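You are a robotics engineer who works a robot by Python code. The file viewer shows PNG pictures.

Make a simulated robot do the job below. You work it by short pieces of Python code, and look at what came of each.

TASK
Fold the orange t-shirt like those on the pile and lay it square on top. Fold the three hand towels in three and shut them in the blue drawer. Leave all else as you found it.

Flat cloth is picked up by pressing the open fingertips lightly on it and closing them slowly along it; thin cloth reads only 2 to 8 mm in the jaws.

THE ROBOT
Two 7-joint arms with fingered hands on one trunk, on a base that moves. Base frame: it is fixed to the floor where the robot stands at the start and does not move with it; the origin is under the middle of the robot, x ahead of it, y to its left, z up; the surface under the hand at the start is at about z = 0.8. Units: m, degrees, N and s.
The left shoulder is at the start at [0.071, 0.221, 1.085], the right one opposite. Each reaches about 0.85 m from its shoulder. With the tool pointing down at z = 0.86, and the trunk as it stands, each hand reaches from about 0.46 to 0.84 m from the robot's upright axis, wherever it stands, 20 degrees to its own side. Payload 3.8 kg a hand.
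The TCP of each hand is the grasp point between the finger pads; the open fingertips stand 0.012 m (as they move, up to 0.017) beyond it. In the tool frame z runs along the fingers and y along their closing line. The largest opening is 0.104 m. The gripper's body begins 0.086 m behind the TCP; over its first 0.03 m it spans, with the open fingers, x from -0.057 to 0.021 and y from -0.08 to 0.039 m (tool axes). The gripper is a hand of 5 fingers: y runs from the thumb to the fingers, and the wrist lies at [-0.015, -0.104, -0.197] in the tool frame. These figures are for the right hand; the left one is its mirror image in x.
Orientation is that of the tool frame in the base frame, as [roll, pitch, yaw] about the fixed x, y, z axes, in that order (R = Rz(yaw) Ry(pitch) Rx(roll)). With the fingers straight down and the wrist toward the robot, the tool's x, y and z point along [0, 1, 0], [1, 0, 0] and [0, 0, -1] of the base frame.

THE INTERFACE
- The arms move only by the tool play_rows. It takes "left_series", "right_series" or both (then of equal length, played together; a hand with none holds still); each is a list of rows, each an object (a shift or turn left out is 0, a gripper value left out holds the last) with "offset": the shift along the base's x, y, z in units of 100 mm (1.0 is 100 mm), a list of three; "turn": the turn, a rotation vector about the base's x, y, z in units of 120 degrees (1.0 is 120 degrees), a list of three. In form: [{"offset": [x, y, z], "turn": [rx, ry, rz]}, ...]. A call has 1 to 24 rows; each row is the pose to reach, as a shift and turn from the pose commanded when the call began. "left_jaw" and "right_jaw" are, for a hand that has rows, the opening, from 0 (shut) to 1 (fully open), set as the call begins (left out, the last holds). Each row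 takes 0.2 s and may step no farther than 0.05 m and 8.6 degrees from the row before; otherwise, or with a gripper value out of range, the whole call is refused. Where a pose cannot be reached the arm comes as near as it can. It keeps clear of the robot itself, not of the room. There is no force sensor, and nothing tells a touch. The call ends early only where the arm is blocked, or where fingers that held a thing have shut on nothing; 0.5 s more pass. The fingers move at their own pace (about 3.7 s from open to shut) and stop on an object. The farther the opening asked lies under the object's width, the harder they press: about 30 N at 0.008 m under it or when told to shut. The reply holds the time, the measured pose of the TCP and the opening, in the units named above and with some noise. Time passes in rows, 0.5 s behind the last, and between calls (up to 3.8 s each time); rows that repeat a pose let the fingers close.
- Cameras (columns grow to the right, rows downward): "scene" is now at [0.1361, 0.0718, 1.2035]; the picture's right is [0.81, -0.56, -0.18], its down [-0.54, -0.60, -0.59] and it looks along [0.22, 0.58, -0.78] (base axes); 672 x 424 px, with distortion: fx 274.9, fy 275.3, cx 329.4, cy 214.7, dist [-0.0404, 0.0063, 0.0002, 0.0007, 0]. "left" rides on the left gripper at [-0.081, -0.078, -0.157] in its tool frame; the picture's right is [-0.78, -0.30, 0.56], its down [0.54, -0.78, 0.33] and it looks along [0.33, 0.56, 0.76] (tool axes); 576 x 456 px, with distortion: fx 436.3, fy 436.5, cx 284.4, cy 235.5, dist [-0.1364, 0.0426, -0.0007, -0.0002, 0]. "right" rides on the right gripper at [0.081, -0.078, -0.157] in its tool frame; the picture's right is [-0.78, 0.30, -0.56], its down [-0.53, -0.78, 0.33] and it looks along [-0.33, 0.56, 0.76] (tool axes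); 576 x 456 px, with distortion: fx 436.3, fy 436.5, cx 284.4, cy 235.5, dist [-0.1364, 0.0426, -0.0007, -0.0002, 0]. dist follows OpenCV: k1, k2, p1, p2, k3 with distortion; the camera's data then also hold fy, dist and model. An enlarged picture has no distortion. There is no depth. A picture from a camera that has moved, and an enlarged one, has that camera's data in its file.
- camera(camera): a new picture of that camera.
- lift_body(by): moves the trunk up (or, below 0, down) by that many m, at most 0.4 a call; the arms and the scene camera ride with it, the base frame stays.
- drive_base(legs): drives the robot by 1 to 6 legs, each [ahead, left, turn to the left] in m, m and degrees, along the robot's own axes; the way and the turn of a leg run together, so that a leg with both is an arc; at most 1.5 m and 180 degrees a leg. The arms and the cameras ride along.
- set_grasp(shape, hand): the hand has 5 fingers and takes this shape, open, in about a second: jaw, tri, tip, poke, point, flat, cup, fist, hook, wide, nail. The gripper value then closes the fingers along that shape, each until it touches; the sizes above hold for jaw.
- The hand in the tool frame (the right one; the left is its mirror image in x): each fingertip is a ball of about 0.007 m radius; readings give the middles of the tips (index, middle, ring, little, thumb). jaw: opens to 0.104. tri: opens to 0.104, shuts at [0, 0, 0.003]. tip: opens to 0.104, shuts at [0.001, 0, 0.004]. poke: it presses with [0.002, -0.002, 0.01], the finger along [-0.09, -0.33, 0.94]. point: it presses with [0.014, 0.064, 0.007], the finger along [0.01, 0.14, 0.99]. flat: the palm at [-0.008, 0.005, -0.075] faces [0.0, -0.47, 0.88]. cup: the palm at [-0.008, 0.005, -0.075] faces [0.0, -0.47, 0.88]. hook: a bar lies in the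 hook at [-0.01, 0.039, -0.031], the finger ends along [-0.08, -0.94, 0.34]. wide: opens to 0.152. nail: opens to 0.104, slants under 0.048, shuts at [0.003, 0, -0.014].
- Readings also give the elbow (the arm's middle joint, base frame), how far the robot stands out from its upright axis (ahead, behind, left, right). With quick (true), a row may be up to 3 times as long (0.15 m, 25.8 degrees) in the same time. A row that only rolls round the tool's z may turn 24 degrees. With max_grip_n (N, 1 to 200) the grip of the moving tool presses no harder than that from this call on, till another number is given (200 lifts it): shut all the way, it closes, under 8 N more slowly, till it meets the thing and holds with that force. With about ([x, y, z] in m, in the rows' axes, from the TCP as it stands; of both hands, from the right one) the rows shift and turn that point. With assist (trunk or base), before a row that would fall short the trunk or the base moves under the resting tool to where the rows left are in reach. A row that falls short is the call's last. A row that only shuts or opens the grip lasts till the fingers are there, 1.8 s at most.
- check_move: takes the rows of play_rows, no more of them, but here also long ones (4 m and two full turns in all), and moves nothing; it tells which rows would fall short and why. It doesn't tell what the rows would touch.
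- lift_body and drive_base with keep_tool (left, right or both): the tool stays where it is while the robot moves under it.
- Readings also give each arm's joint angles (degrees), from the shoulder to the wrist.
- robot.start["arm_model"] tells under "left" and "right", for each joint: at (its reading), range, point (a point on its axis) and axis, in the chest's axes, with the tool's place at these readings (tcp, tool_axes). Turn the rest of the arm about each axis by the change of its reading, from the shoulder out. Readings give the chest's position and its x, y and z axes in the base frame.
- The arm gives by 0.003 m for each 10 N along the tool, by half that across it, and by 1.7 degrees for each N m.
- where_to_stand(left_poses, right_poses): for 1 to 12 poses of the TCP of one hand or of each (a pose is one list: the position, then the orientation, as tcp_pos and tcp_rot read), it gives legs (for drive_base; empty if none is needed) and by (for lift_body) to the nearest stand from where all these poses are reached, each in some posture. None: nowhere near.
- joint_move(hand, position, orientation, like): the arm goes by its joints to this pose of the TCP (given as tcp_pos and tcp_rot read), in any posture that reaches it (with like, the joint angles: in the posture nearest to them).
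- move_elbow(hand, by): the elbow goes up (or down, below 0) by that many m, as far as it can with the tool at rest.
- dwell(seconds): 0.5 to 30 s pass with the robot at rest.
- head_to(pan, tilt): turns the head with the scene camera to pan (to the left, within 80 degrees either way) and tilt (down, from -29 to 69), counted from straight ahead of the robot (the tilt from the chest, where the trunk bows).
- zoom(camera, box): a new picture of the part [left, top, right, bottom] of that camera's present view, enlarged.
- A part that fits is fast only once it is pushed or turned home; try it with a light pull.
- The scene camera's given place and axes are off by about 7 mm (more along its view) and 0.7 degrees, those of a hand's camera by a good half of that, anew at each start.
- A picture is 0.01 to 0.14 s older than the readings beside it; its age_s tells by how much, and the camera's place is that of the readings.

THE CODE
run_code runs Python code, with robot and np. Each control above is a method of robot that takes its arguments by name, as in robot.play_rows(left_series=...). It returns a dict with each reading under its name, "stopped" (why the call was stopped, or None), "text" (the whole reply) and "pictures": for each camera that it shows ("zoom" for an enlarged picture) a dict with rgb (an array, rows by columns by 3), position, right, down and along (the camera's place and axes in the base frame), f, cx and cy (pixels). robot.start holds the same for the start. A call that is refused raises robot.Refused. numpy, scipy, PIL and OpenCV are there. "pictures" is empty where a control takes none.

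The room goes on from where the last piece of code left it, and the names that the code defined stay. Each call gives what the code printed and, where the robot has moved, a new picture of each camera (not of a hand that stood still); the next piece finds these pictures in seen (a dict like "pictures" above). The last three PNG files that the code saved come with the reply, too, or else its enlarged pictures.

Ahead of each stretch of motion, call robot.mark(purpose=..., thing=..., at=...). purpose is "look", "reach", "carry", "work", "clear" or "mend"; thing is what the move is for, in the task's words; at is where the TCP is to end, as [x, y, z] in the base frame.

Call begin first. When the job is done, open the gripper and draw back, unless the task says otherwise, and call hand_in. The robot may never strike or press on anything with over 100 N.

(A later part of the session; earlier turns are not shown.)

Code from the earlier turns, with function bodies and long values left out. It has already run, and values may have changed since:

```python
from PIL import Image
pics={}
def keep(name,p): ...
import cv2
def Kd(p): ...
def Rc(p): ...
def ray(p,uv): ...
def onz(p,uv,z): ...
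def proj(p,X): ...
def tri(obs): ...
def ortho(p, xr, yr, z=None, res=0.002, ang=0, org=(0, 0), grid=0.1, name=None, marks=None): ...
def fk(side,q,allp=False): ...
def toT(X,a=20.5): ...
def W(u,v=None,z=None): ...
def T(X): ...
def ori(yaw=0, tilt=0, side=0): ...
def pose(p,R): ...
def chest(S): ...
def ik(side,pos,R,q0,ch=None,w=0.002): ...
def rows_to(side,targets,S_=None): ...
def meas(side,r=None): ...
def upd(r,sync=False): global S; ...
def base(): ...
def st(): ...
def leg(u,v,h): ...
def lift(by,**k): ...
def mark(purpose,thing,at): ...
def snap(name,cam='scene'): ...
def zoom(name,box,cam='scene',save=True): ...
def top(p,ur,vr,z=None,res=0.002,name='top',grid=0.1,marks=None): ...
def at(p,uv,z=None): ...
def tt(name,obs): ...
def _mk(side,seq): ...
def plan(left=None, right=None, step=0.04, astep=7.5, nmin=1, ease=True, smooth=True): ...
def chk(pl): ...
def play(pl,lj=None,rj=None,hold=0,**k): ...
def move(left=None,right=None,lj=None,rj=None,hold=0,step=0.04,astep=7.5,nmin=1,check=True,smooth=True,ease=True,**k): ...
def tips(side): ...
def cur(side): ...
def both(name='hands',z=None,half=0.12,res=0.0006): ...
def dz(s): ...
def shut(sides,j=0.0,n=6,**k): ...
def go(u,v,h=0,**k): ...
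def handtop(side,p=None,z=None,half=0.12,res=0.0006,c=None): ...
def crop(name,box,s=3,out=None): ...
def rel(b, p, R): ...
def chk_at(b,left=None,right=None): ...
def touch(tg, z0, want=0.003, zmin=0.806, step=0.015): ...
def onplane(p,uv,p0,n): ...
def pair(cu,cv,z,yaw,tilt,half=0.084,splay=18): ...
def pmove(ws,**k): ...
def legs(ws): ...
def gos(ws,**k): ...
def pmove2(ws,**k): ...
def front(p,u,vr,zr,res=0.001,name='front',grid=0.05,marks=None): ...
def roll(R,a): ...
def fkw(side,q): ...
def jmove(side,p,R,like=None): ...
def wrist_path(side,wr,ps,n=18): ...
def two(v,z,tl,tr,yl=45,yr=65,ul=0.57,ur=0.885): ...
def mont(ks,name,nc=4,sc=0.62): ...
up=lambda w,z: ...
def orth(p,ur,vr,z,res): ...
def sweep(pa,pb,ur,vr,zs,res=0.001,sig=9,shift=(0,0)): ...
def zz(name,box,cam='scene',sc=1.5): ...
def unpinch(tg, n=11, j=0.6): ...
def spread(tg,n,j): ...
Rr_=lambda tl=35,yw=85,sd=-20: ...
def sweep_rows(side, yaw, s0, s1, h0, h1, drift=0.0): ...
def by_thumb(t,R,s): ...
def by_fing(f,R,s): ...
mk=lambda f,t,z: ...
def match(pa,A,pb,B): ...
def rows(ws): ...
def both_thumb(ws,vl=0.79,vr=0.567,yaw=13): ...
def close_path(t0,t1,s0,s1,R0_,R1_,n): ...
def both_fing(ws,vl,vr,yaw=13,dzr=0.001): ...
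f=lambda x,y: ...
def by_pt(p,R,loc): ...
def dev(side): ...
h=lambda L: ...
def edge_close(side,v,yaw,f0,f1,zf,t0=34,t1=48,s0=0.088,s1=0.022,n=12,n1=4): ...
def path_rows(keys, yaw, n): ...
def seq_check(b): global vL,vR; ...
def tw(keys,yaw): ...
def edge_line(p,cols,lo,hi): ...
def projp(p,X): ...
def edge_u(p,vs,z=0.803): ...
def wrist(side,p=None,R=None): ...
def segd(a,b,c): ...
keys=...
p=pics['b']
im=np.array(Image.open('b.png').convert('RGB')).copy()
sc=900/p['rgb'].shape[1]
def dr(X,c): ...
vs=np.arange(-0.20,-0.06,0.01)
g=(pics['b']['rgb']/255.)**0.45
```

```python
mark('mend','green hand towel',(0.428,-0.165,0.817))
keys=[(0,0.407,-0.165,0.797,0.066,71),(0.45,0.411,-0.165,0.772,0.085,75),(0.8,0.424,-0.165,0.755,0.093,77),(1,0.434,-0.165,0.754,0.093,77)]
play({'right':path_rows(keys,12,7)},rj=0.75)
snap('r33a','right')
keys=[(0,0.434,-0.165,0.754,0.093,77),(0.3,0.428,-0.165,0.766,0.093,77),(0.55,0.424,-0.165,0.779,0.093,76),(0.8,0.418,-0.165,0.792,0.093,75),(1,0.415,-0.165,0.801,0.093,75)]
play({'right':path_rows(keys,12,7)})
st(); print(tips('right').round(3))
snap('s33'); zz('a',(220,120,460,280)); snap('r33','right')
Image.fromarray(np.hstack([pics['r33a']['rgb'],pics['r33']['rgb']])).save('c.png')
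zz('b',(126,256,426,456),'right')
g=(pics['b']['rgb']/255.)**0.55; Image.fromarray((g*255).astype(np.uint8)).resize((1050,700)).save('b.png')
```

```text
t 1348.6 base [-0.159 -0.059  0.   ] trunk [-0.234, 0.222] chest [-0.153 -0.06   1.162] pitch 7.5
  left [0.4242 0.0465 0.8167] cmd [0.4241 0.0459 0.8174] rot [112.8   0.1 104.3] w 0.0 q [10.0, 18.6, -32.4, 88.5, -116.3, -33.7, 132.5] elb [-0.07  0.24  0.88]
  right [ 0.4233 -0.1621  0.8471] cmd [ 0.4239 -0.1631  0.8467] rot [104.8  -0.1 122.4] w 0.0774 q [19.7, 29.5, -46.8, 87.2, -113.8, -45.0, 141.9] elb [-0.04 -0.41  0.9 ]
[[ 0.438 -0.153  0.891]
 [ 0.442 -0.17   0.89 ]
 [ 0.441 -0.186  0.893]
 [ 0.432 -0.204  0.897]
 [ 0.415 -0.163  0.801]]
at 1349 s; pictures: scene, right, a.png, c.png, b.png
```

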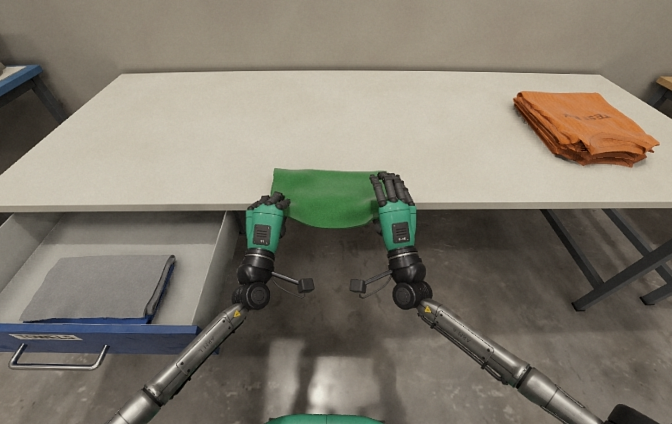

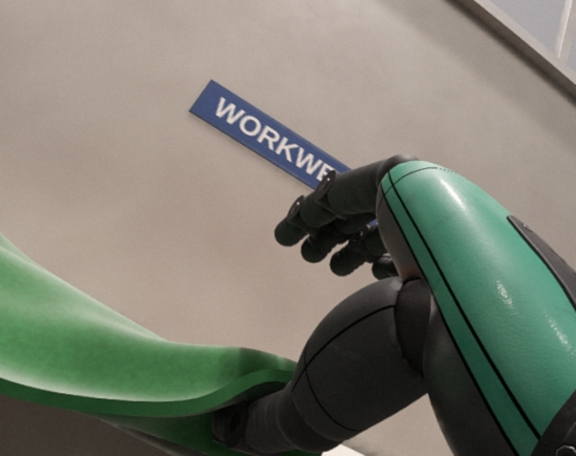

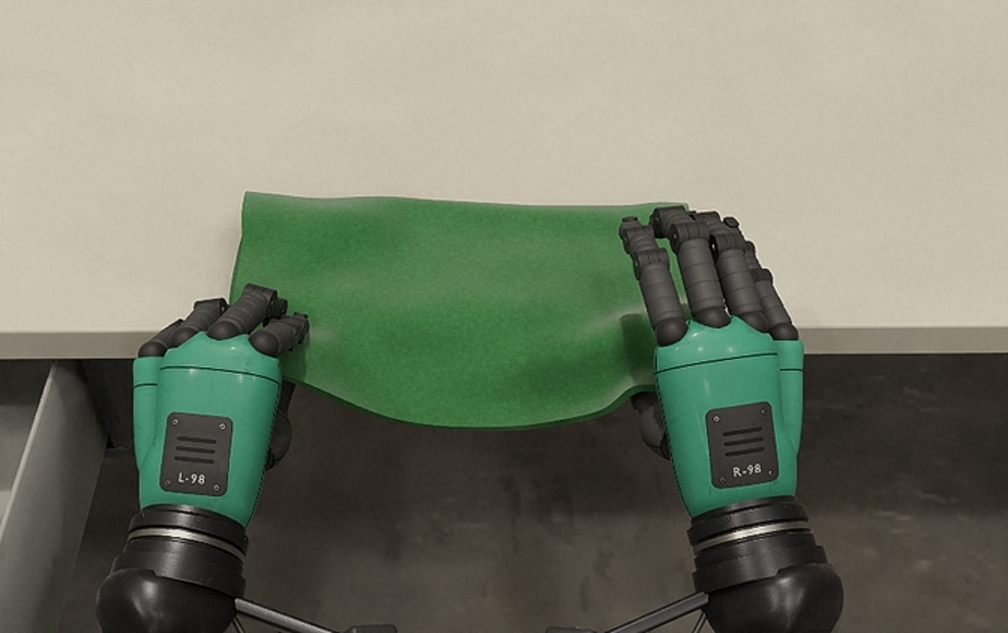

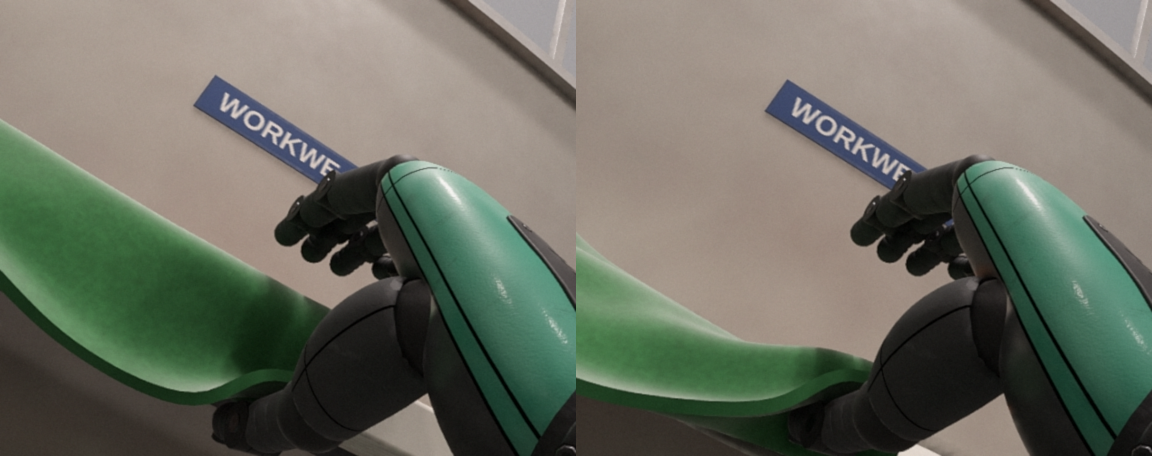

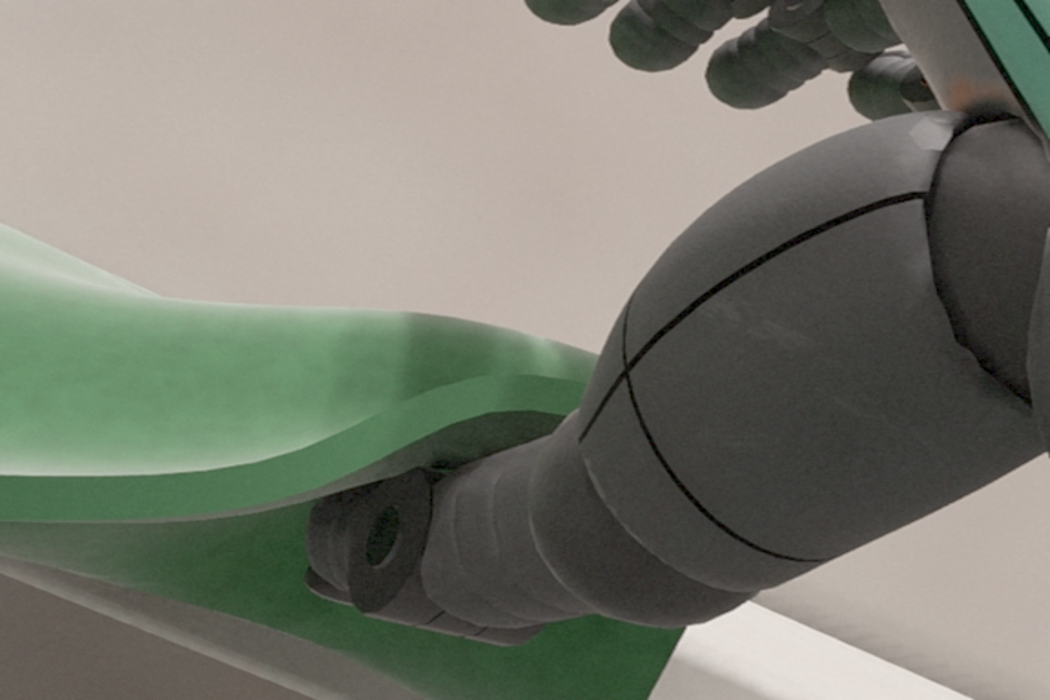

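```python
keys=[(0,0.415,-0.165,0.801,0.093,75),(0.22,0.408,-0.165,0.786,0.102,76),(0.48,0.408,-0.165,0.76,0.114,78),(0.7,0.416,-0.165,0.741,0.114,80),(1,0.443,-0.165,0.737,0.114,80)]
play({'right':path_rows(keys,12,9)},rj=0.95)
st(); print(tips('right').round(3))
snap('s34'); zz('a',(220,120,460,280)); snap('r34','right')
zz('b',(126,256,426,456),'right')
g=(pics['b']['rgb']/255.)**0.55; Image.fromarray((g*255).astype(np.uint8)).resize((1050,700)).save('b.png')
```

```text
t 1351.0 base [-0.159 -0.059  0.   ] trunk [-0.234, 0.222] chest [-0.152 -0.06   1.162] pitch 7.5
  left [0.4243 0.0465 0.8166] cmd [0.4241 0.0459 0.8174] rot [112.8   0.2 104.3] w 0.0 q [10.0, 18.5, -32.4, 88.5, -116.3, -33.7, 132.4] elb [-0.07  0.24  0.88]
  right [ 0.4492 -0.1624  0.7945] cmd [ 0.4498 -0.1636  0.7937] rot [100.    0.  122.4] w 0.0932 q [28.9, 21.1, -54.6, 61.4, -123.2, -58.9, 157.3] elb [ 0.01 -0.36  0.9 ]
[[ 0.461 -0.154  0.849]
 [ 0.465 -0.171  0.849]
 [ 0.465 -0.187  0.85 ]
 [ 0.45  -0.206  0.852]
 [ 0.442 -0.164  0.738]]
at 1351 s; pictures: scene, right, a.png, b.png
```

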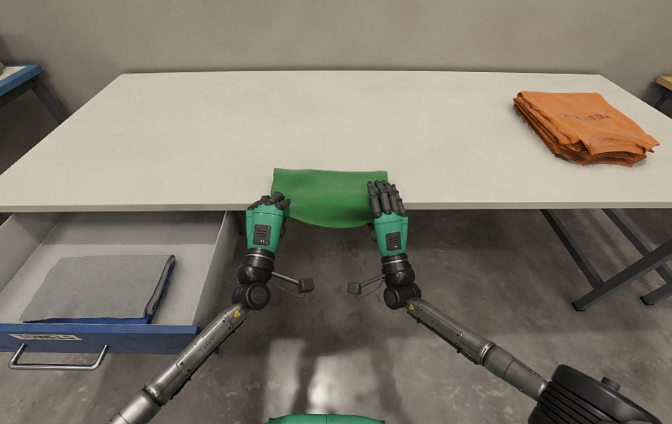

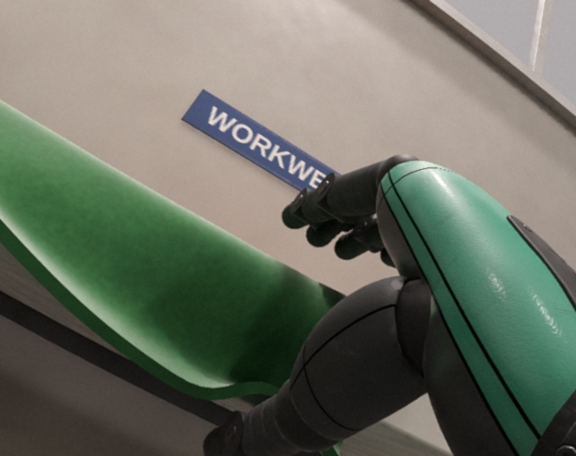

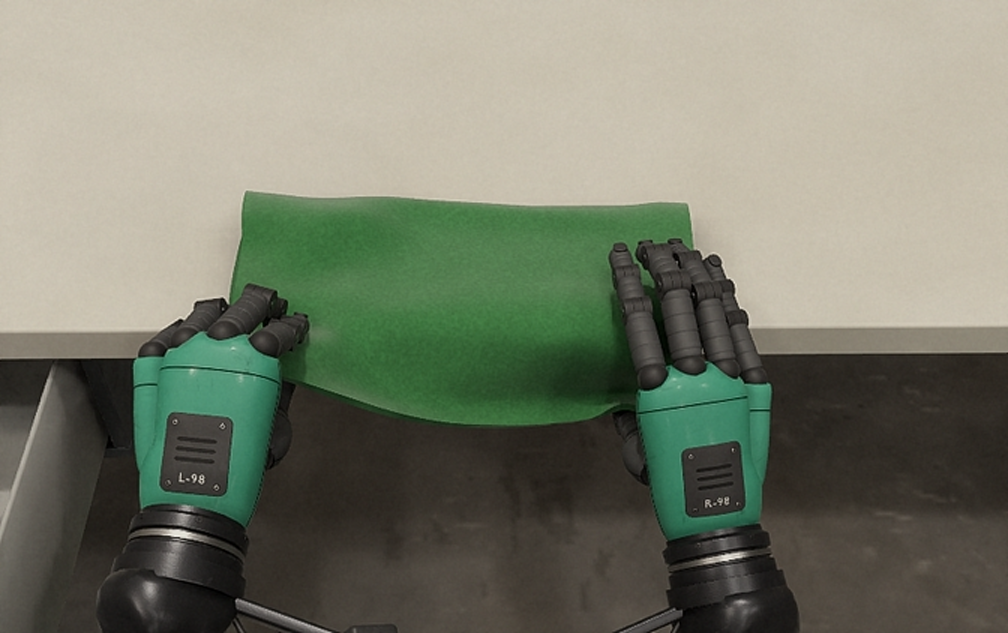

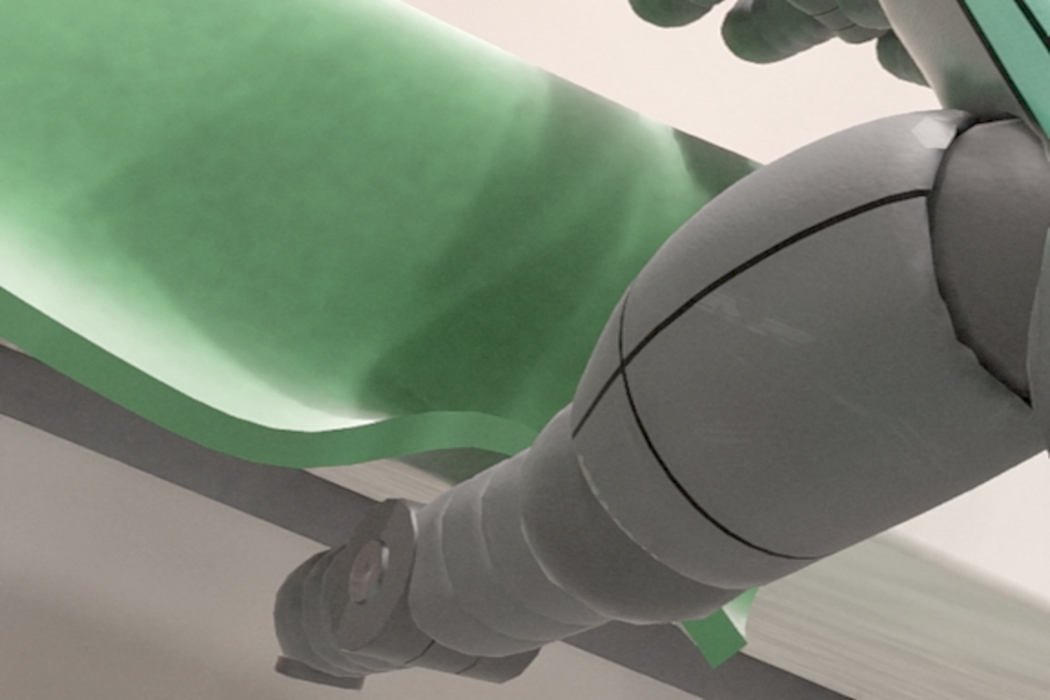

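```python
sc=1050/pics['b']['rgb'].shape[1]
for u0 in (0.41,0.425): print(onplane(pics['b'],np.array([(455,485),(395,460)])/sc,(u0,0,0),(1,0,0)).round(3).tolist())
keys=[(0,0.443,-0.165,0.737,0.114,80),(0.25,0.44,-0.165,0.752,0.106,80),(0.45,0.431,-0.165,0.762,0.098,80),(0.62,0.423,-0.165,0.773,0.09,79),(0.8,0.418,-0.165,0.787,0.082,77),(1,0.415,-0.165,0.801,0.072,75)]
play({'right':path_rows(keys,12,10)},rj=0.55)
st(); print(tips('right').round(3))
snap('s35'); zz('a',(220,120,460,280)); snap('r35','right')
zz('b',(126,256,426,456),'right')
g=(pics['b']['rgb']/255.)**0.55; Image.fromarray((g*255).astype(np.uint8)).resize((1050,700)).save('b.png')
```

```text
[[0.41, -0.154, 0.76], [0.41, -0.147, 0.76]]
[[0.425, -0.157, 0.762], [0.425, -0.15, 0.761]]
t 1353.6 base [-0.159 -0.059  0.   ] trunk [-0.234, 0.222] chest [-0.152 -0.06   1.162] pitch 7.5
  left [0.4243 0.0466 0.8166] cmd [0.4241 0.0459 0.8174] rot [112.8   0.1 104.3] w 0.0 q [10.0, 18.6, -32.4, 88.5, -116.3, -33.7, 132.5] elb [-0.07  0.24  0.88]
  right [ 0.4214 -0.1626  0.8369] cmd [ 0.4213 -0.1637  0.8365] rot [104.7  -0.1 122.3] w 0.0565 q [19.4, 28.8, -47.0, 85.3, -115.7, -46.1, 143.6] elb [-0.04 -0.4   0.9 ]
[[ 0.433 -0.154  0.87 ]
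 [ 0.436 -0.17   0.871]
 [ 0.436 -0.187  0.872]
 [ 0.428 -0.205  0.876]
 [ 0.415 -0.163  0.8  ]]
at 1354 s; pictures: scene, right, a.png, b.png
```

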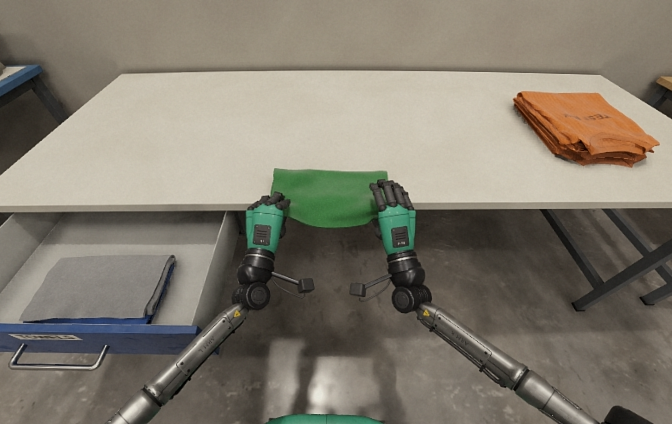

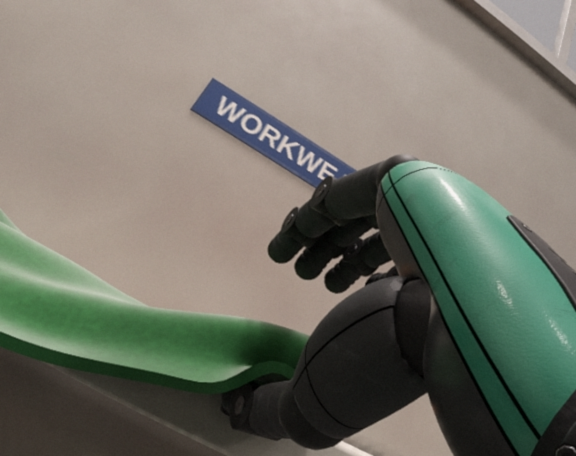

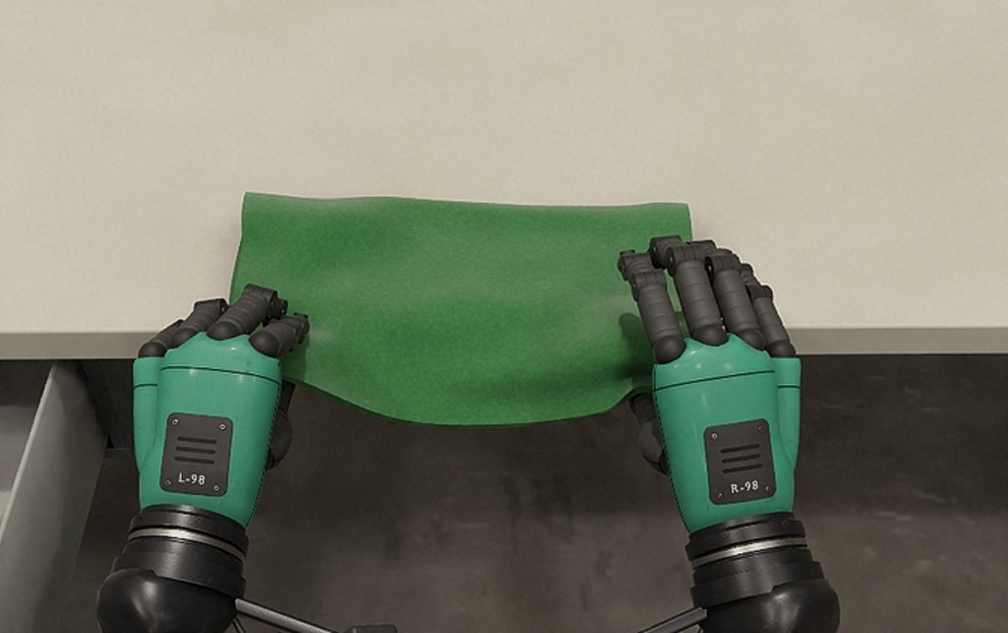

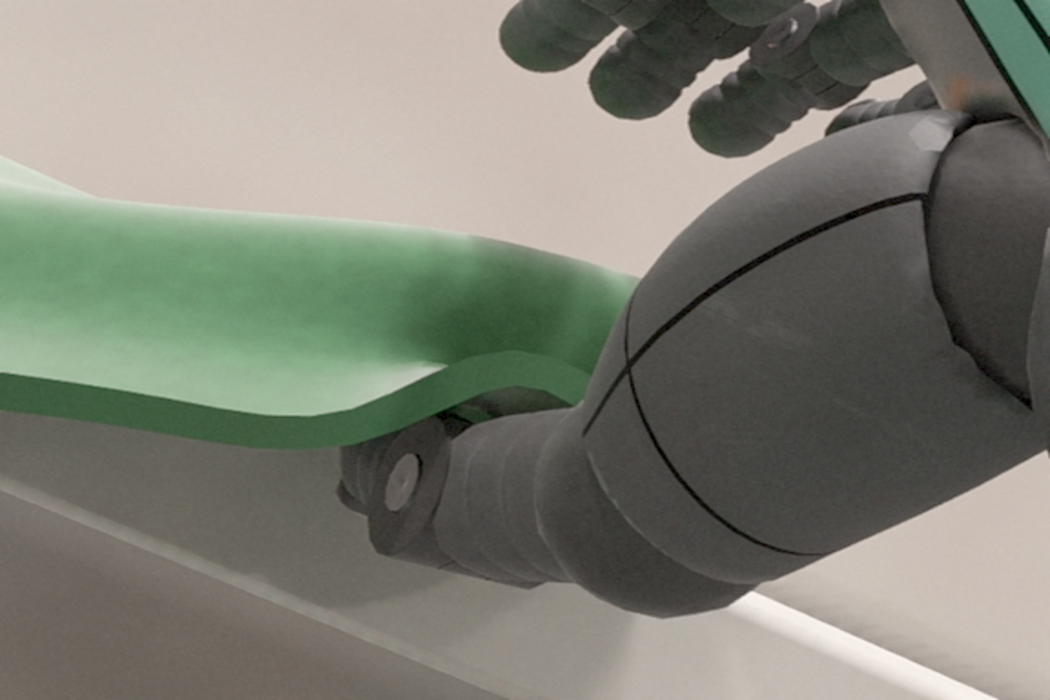

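```python
mark('reach','green hand towel',(0.424,-0.165,0.817))
keys=[(0,0.415,-0.165,0.801,0.072,75),(0.35,0.42,-0.165,0.806,0.052,72),(0.9,0.421,-0.165,0.807,0.022,68),(1,0.421,-0.165,0.807,0.02,67)]
play({'right':path_rows(keys,12,11)},rj=0.0,hold=1)
st(); print(tips('right').round(3))
snap('s36'); zz('a',(220,120,460,280)); snap('r36','right')
zz('b',(126,220,426,456),'right')
g=(pics['b']['rgb']/255.)**0.6; Image.fromarray((g*255).astype(np.uint8)).resize((900,708)).save('b.png')
```

```text
t 1356.5 base [-0.159 -0.059  0.   ] trunk [-0.234, 0.222] chest [-0.153 -0.06   1.162] pitch 7.5
  left [0.4242 0.0465 0.8167] cmd [0.4241 0.0459 0.8174] rot [112.8   0.1 104.3] w 0.0 q [10.0, 18.6, -32.4, 88.5, -116.3, -33.7, 132.5] elb [-0.07  0.24  0.88]
  right [ 0.422  -0.1636  0.8179] cmd [ 0.4221 -0.1648  0.8174] rot [112.6   0.  122.5] w 0.0 q [17.1, 29.1, -44.0, 88.7, -108.6, -37.6, 136.6] elb [-0.05 -0.41  0.9 ]
[[ 0.427 -0.157  0.82 ]
 [ 0.428 -0.172  0.82 ]
 [ 0.428 -0.191  0.818]
 [ 0.42  -0.208  0.823]
 [ 0.42  -0.162  0.804]]
at 1357 s; pictures: scene, right, a.png, b.png
```

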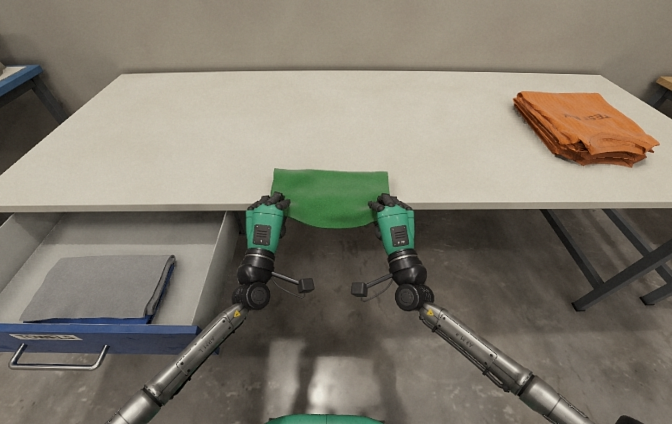

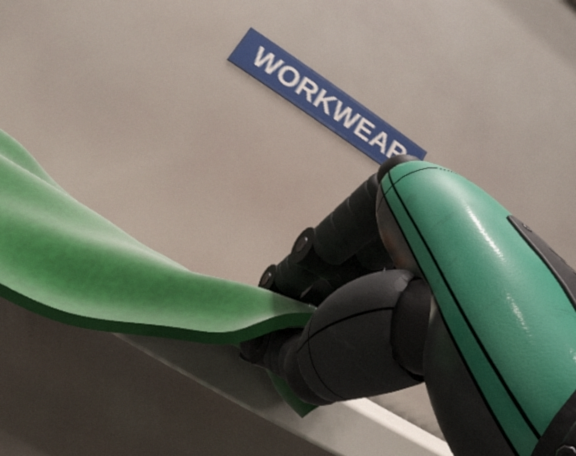

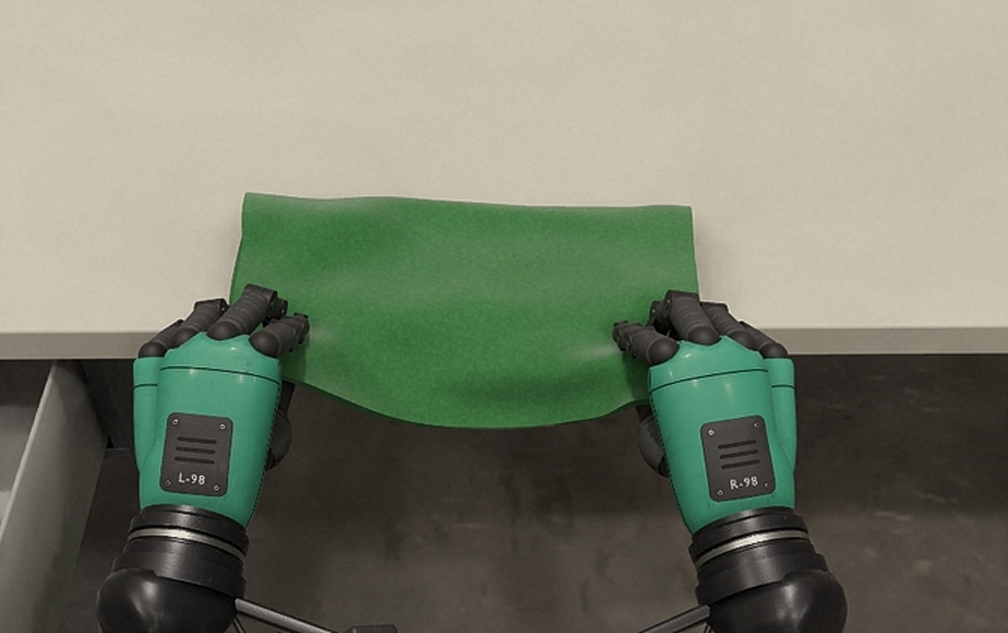

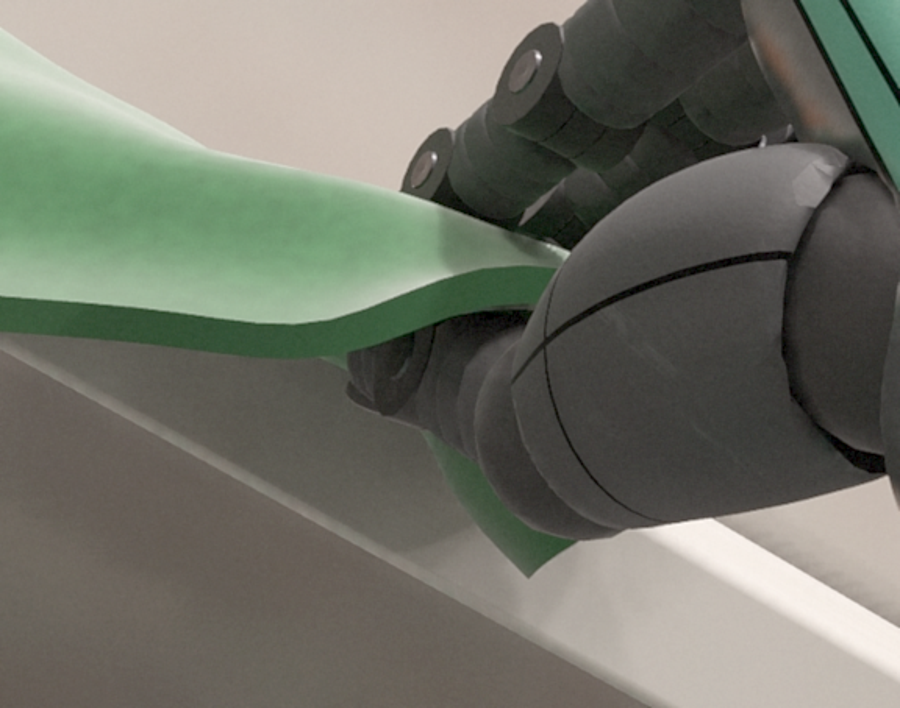

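```python
mark('carry','green hand towel',(0.262,0.49,0.715))
move(left=[((0.425,0.047,0.878),ori(-7,58))],right=[((0.424,-0.1655,0.878),ori(12,58))],step=0.015,astep=4)
st()
snap('s37'); zz('a',(220,120,460,280)); snap('l37','left'); snap('r37','right')
```

```text
t 1358.2 base [-0.159 -0.059  0.   ] trunk [-0.234, 0.222] chest [-0.152 -0.06   1.162] pitch 7.5
  left [0.425  0.0471 0.8773] cmd [0.425 0.047 0.878] rot [122.1   0.2 103.3] w 0.0 q [4.8, 12.5, -20.4, 106.7, -64.0, -16.7, 73.0] elb [-0.1   0.21  0.87]
  right [ 0.4244 -0.1648  0.8783] cmd [ 0.424  -0.1655  0.878 ] rot [121.8   0.  122.3] w 0.0 q [11.4, 26.8, -30.4, 106.4, -66.1, -22.0, 89.3] elb [-0.07 -0.4   0.89]
at 1358 s; pictures: scene, right, left, a.png
```

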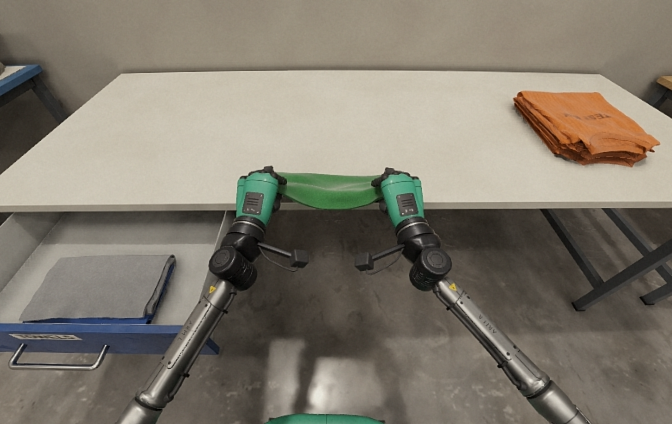

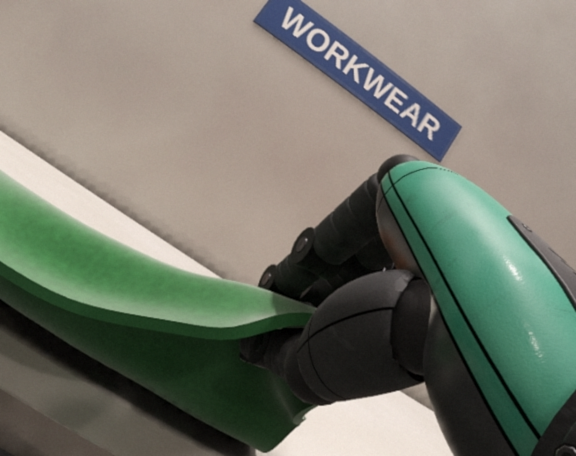

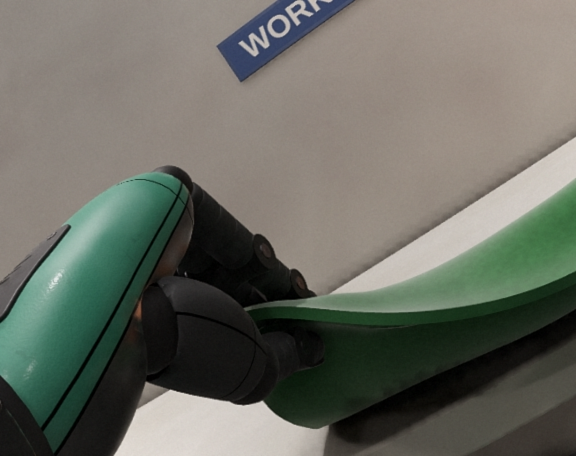

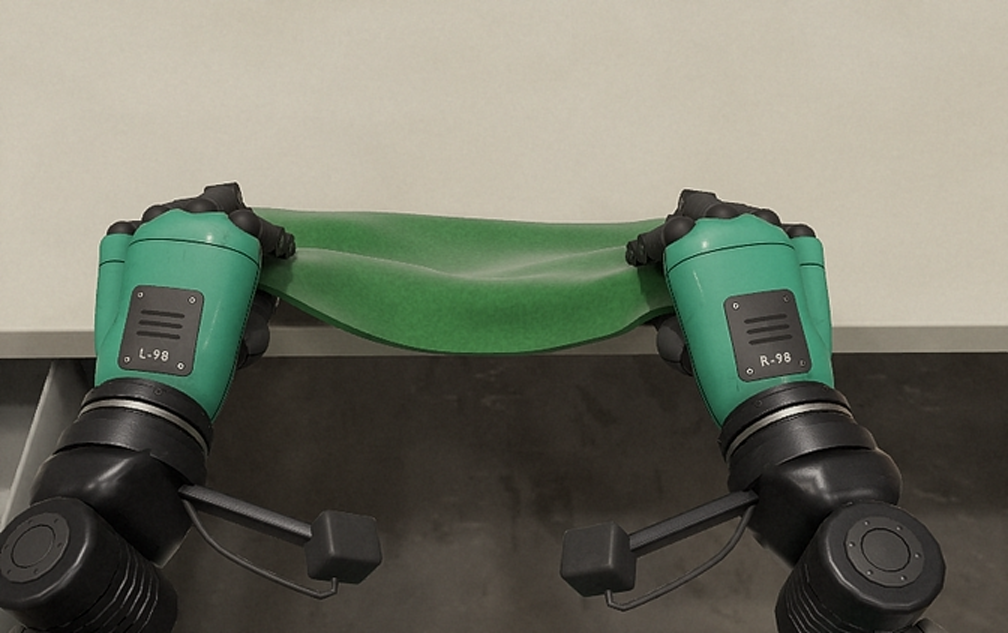

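```python
move(left=[((0.452,0.048,0.945),ori(-9,48))],right=[((0.452,-0.166,0.945),ori(12,48))],step=0.018,astep=4)
st()
snap('s38'); zz('a',(220,90,460,250)); snap('l38','left'); snap('r38','right')
print('stack from here',at(pics['s31'],[(173,257),(149,317),(62,258)],0.685).round(3).tolist())
```

```text
t 1359.8 base [-0.159 -0.059  0.   ] trunk [-0.234, 0.222] chest [-0.152 -0.06   1.162] pitch 7.5
  left [0.4524 0.0487 0.9441] cmd [0.452 0.048 0.945] rot [132.1  -0.1 101.3] w 0.0 q [24.9, 29.9, -32.1, 113.2, -19.5, -39.9, 51.7] elb [-0.01  0.29  0.91]
  right [ 0.4524 -0.1652  0.9458] cmd [ 0.452 -0.166  0.945] rot [132.2   0.1 122.5] w 0.0 q [32.5, 38.7, -41.3, 112.8, -18.6, -39.2, 62.3] elb [ 0.01 -0.45  0.95]
stack from here [[0.354, 0.338, 0.685], [0.199, 0.337, 0.685], [0.349, 0.634, 0.685]]
at 1362 s; pictures: scene, right, left, a.png
```

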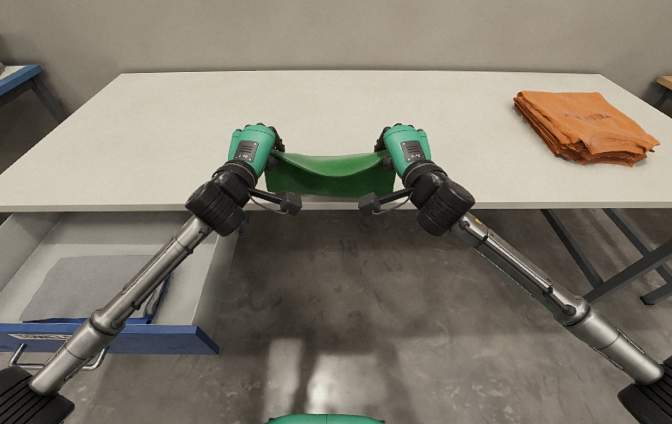

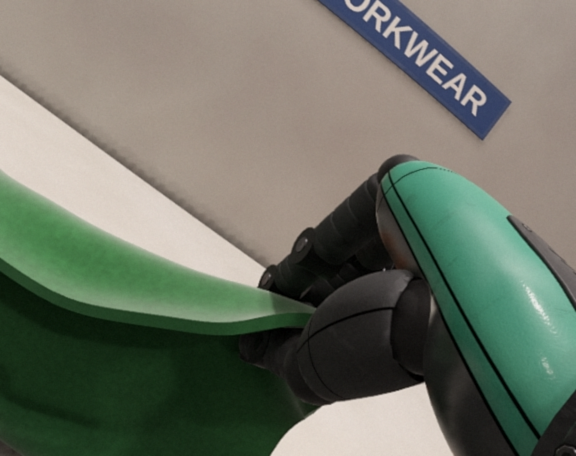

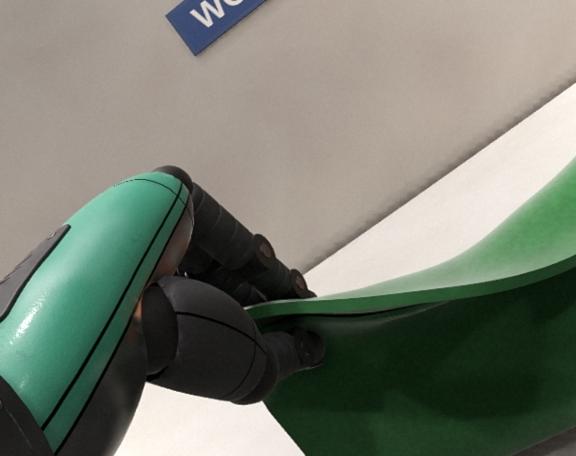

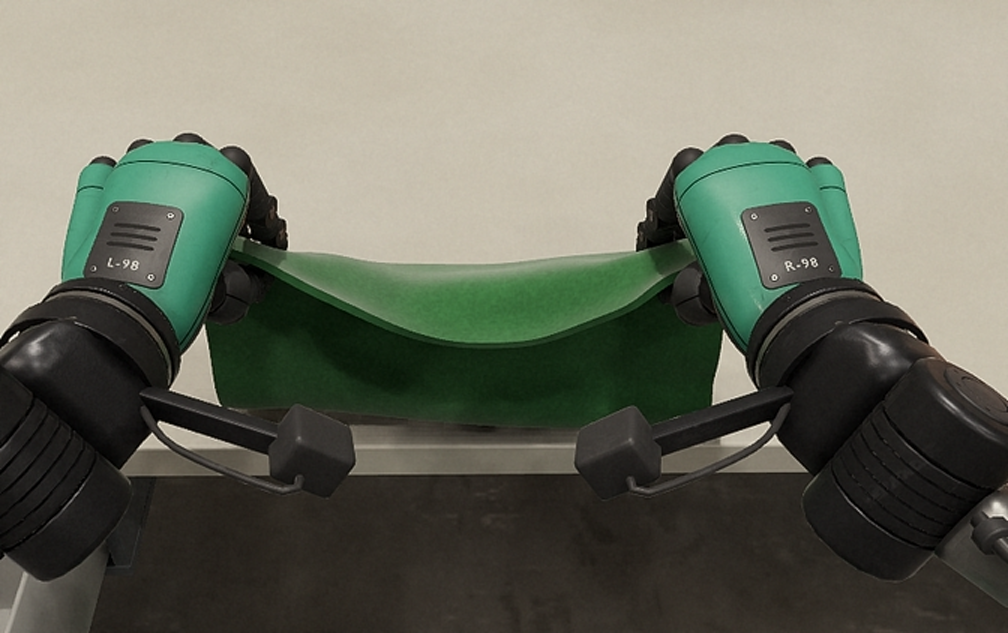

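```python
go(-0.19,0.486,0)
st()
snap('s39'); zz('a',(220,150,460,350)); snap('l39','left'); snap('r39','right')
top(pics['s39'],(0.10,0.55),(0.1,0.85),z=0.685,res=0.001,name='t')
```

```text
t 1365.8 base [-0.188  0.483 -0.6  ] trunk [-0.234, 0.222] chest [-0.18   0.481  1.161] pitch 7.5
  left [0.4252 0.5868 0.9443] cmd [0.4252 0.5868 0.9443] rot [132.1  -0.1 101. ] w 0.0 q [24.8, 29.8, -32.1, 113.2, -19.6, -39.8, 51.7] elb [-0.04  0.83  0.92]
  right [0.4239 0.3737 0.9453] cmd [0.4239 0.3737 0.9453] rot [132.1   0.1 122.2] w 0.0 q [32.4, 38.7, -41.3, 112.8, -18.8, -39.2, 62.3] elb [-0.02  0.09  0.95]
at 1367 s; pictures: scene, right, left, a.png, t.png
```

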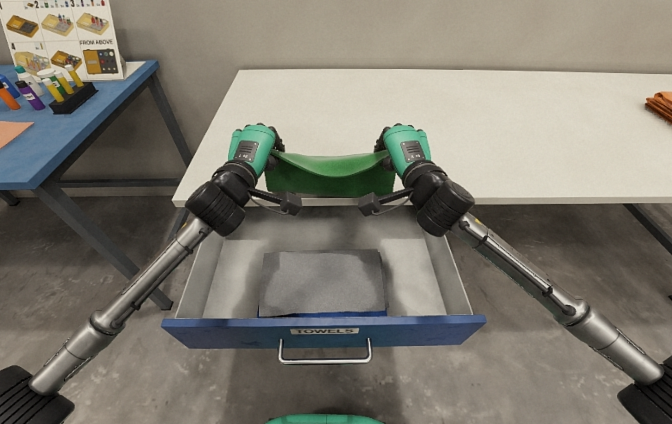

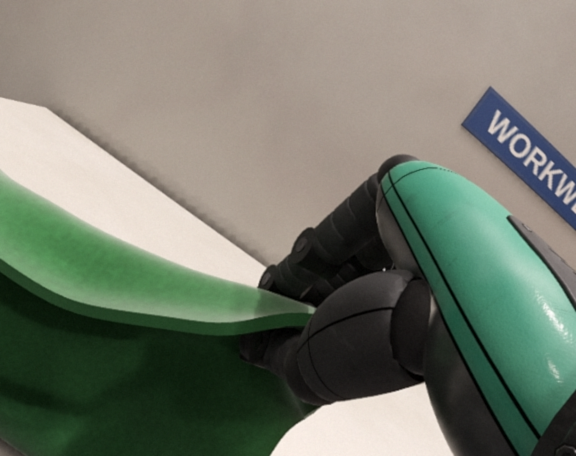

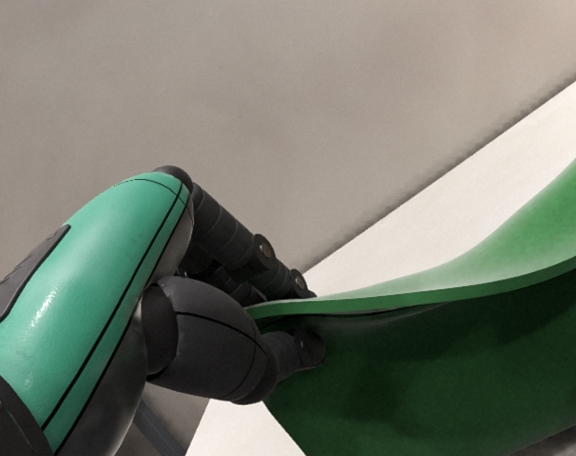

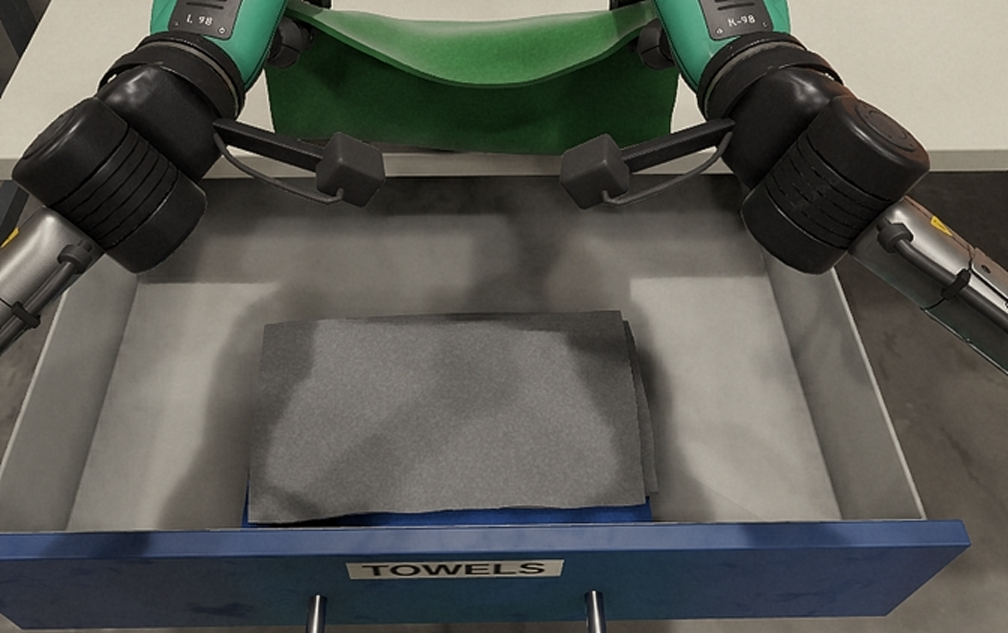

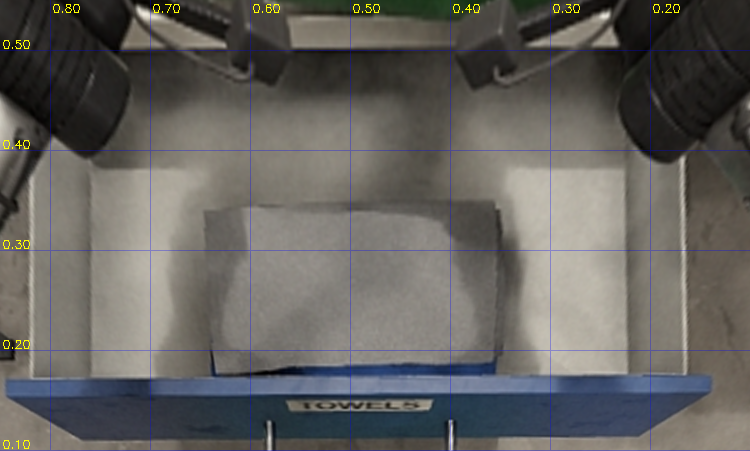

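```python
vL,vR=0.604,0.39
def rows2(ws): return [((u,vL,z),ori(-10,tl)) for u,z,tl in ws],[((u,vR,z),ori(12,tl)) for u,z,tl in ws]
l,r=rows2([(0.383,0.937,47),(0.358,0.885,44),(0.356,0.815,41),(0.338,0.799,36)])
move(left=l,right=r,step=0.02)
st()
snap('s40'); zz('a',(210,170,450,330)); snap('l40','left'); snap('r40','right')
Image.fromarray(np.hstack([pics['l40']['rgb'],pics['r40']['rgb']])).save('b.png')
```

```text
t 1370.0 base [-0.188  0.483 -0.6  ] trunk [-0.234, 0.222] chest [-0.18   0.482  1.162] pitch 7.5
  left [0.3374 0.6054 0.7987] cmd [0.338 0.604 0.799] rot [144.    0.1 100.2] w 0.0 q [5.4, 33.5, -31.2, 114.6, -26.4, -35.0, 57.0] elb [-0.12  0.85  0.9 ]
  right [0.3382 0.3913 0.7986] cmd [0.338 0.39  0.799] rot [143.9   0.1 122.1] w 0.0 q [16.4, 37.4, -45.1, 112.7, -30.0, -40.2, 67.6] elb [-0.08  0.1   0.92]
at 1370 s; pictures: scene, right, left, a.png, b.png
```

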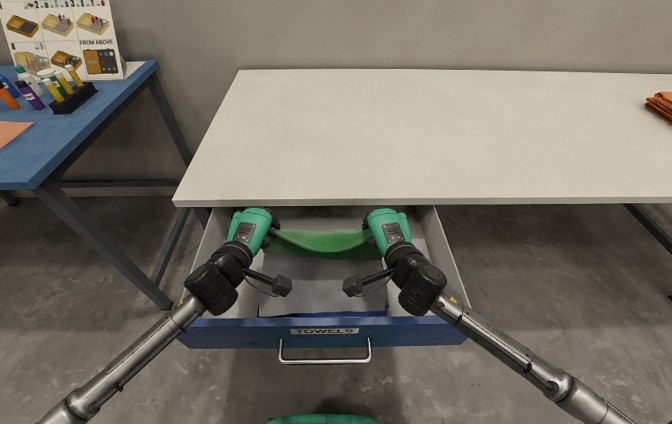

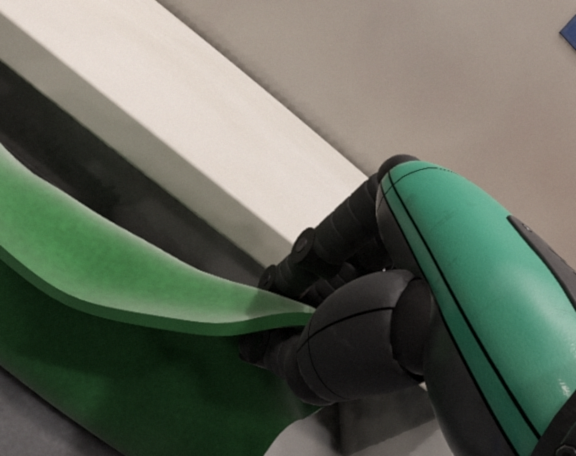

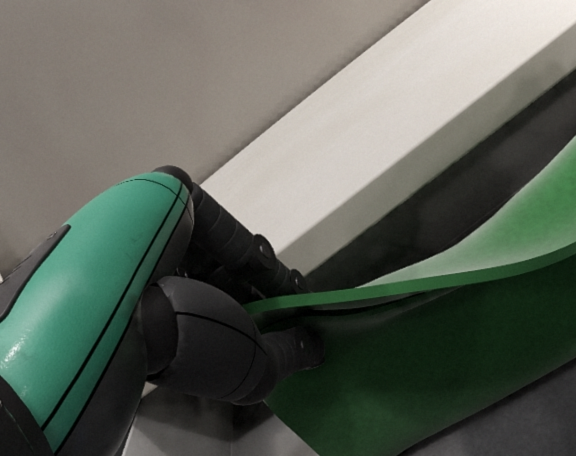

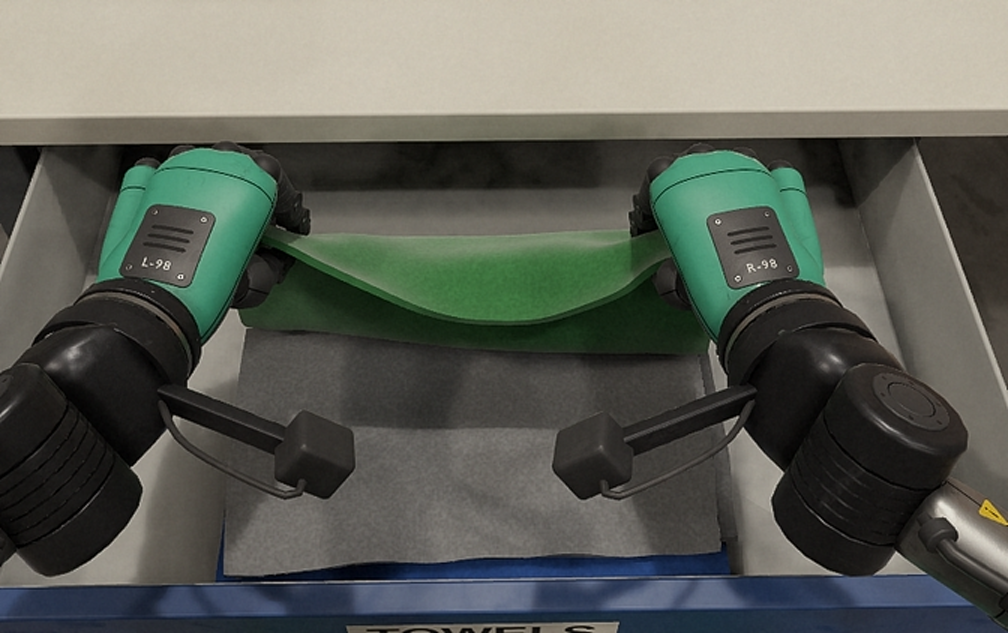

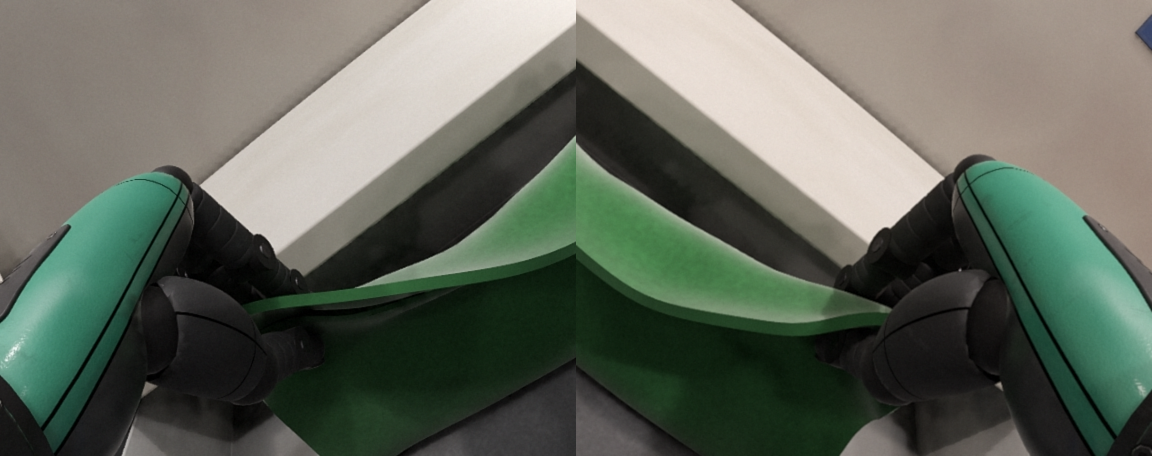

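```python
l,r=rows2([(0.303,0.779,27),(0.27,0.75,16),(0.25,0.718,7)])
move(left=l,right=r,step=0.016,astep=4.5)
st()
snap('s41'); zz('a',(210,190,450,350)); snap('l41','left'); snap('r41','right')
Image.fromarray(np.hstack([pics['l41']['rgb'],pics['r41']['rgb']])).save('b.png')
```

```text
t 1372.2 base [-0.188  0.483 -0.6  ] trunk [-0.234, 0.222] chest [-0.18   0.482  1.162] pitch 7.5
  left [0.2498 0.6048 0.7174] cmd [0.25  0.604 0.718] rot [173.   -0.1 100.4] w 0.0 q [9.1, 38.9, -39.3, 117.5, 0.3, -57.7, 45.6] elb [-0.11  0.87  0.92]
  right [0.2496 0.3908 0.7183] cmd [0.25  0.39  0.718] rot [173.1   0.2 122.4] w 0.0 q [20.5, 40.2, -52.7, 115.6, 0.5, -59.5, 52.8] elb [-0.07  0.09  0.93]
at 1372 s; pictures: scene, right, left, a.png, b.png
```

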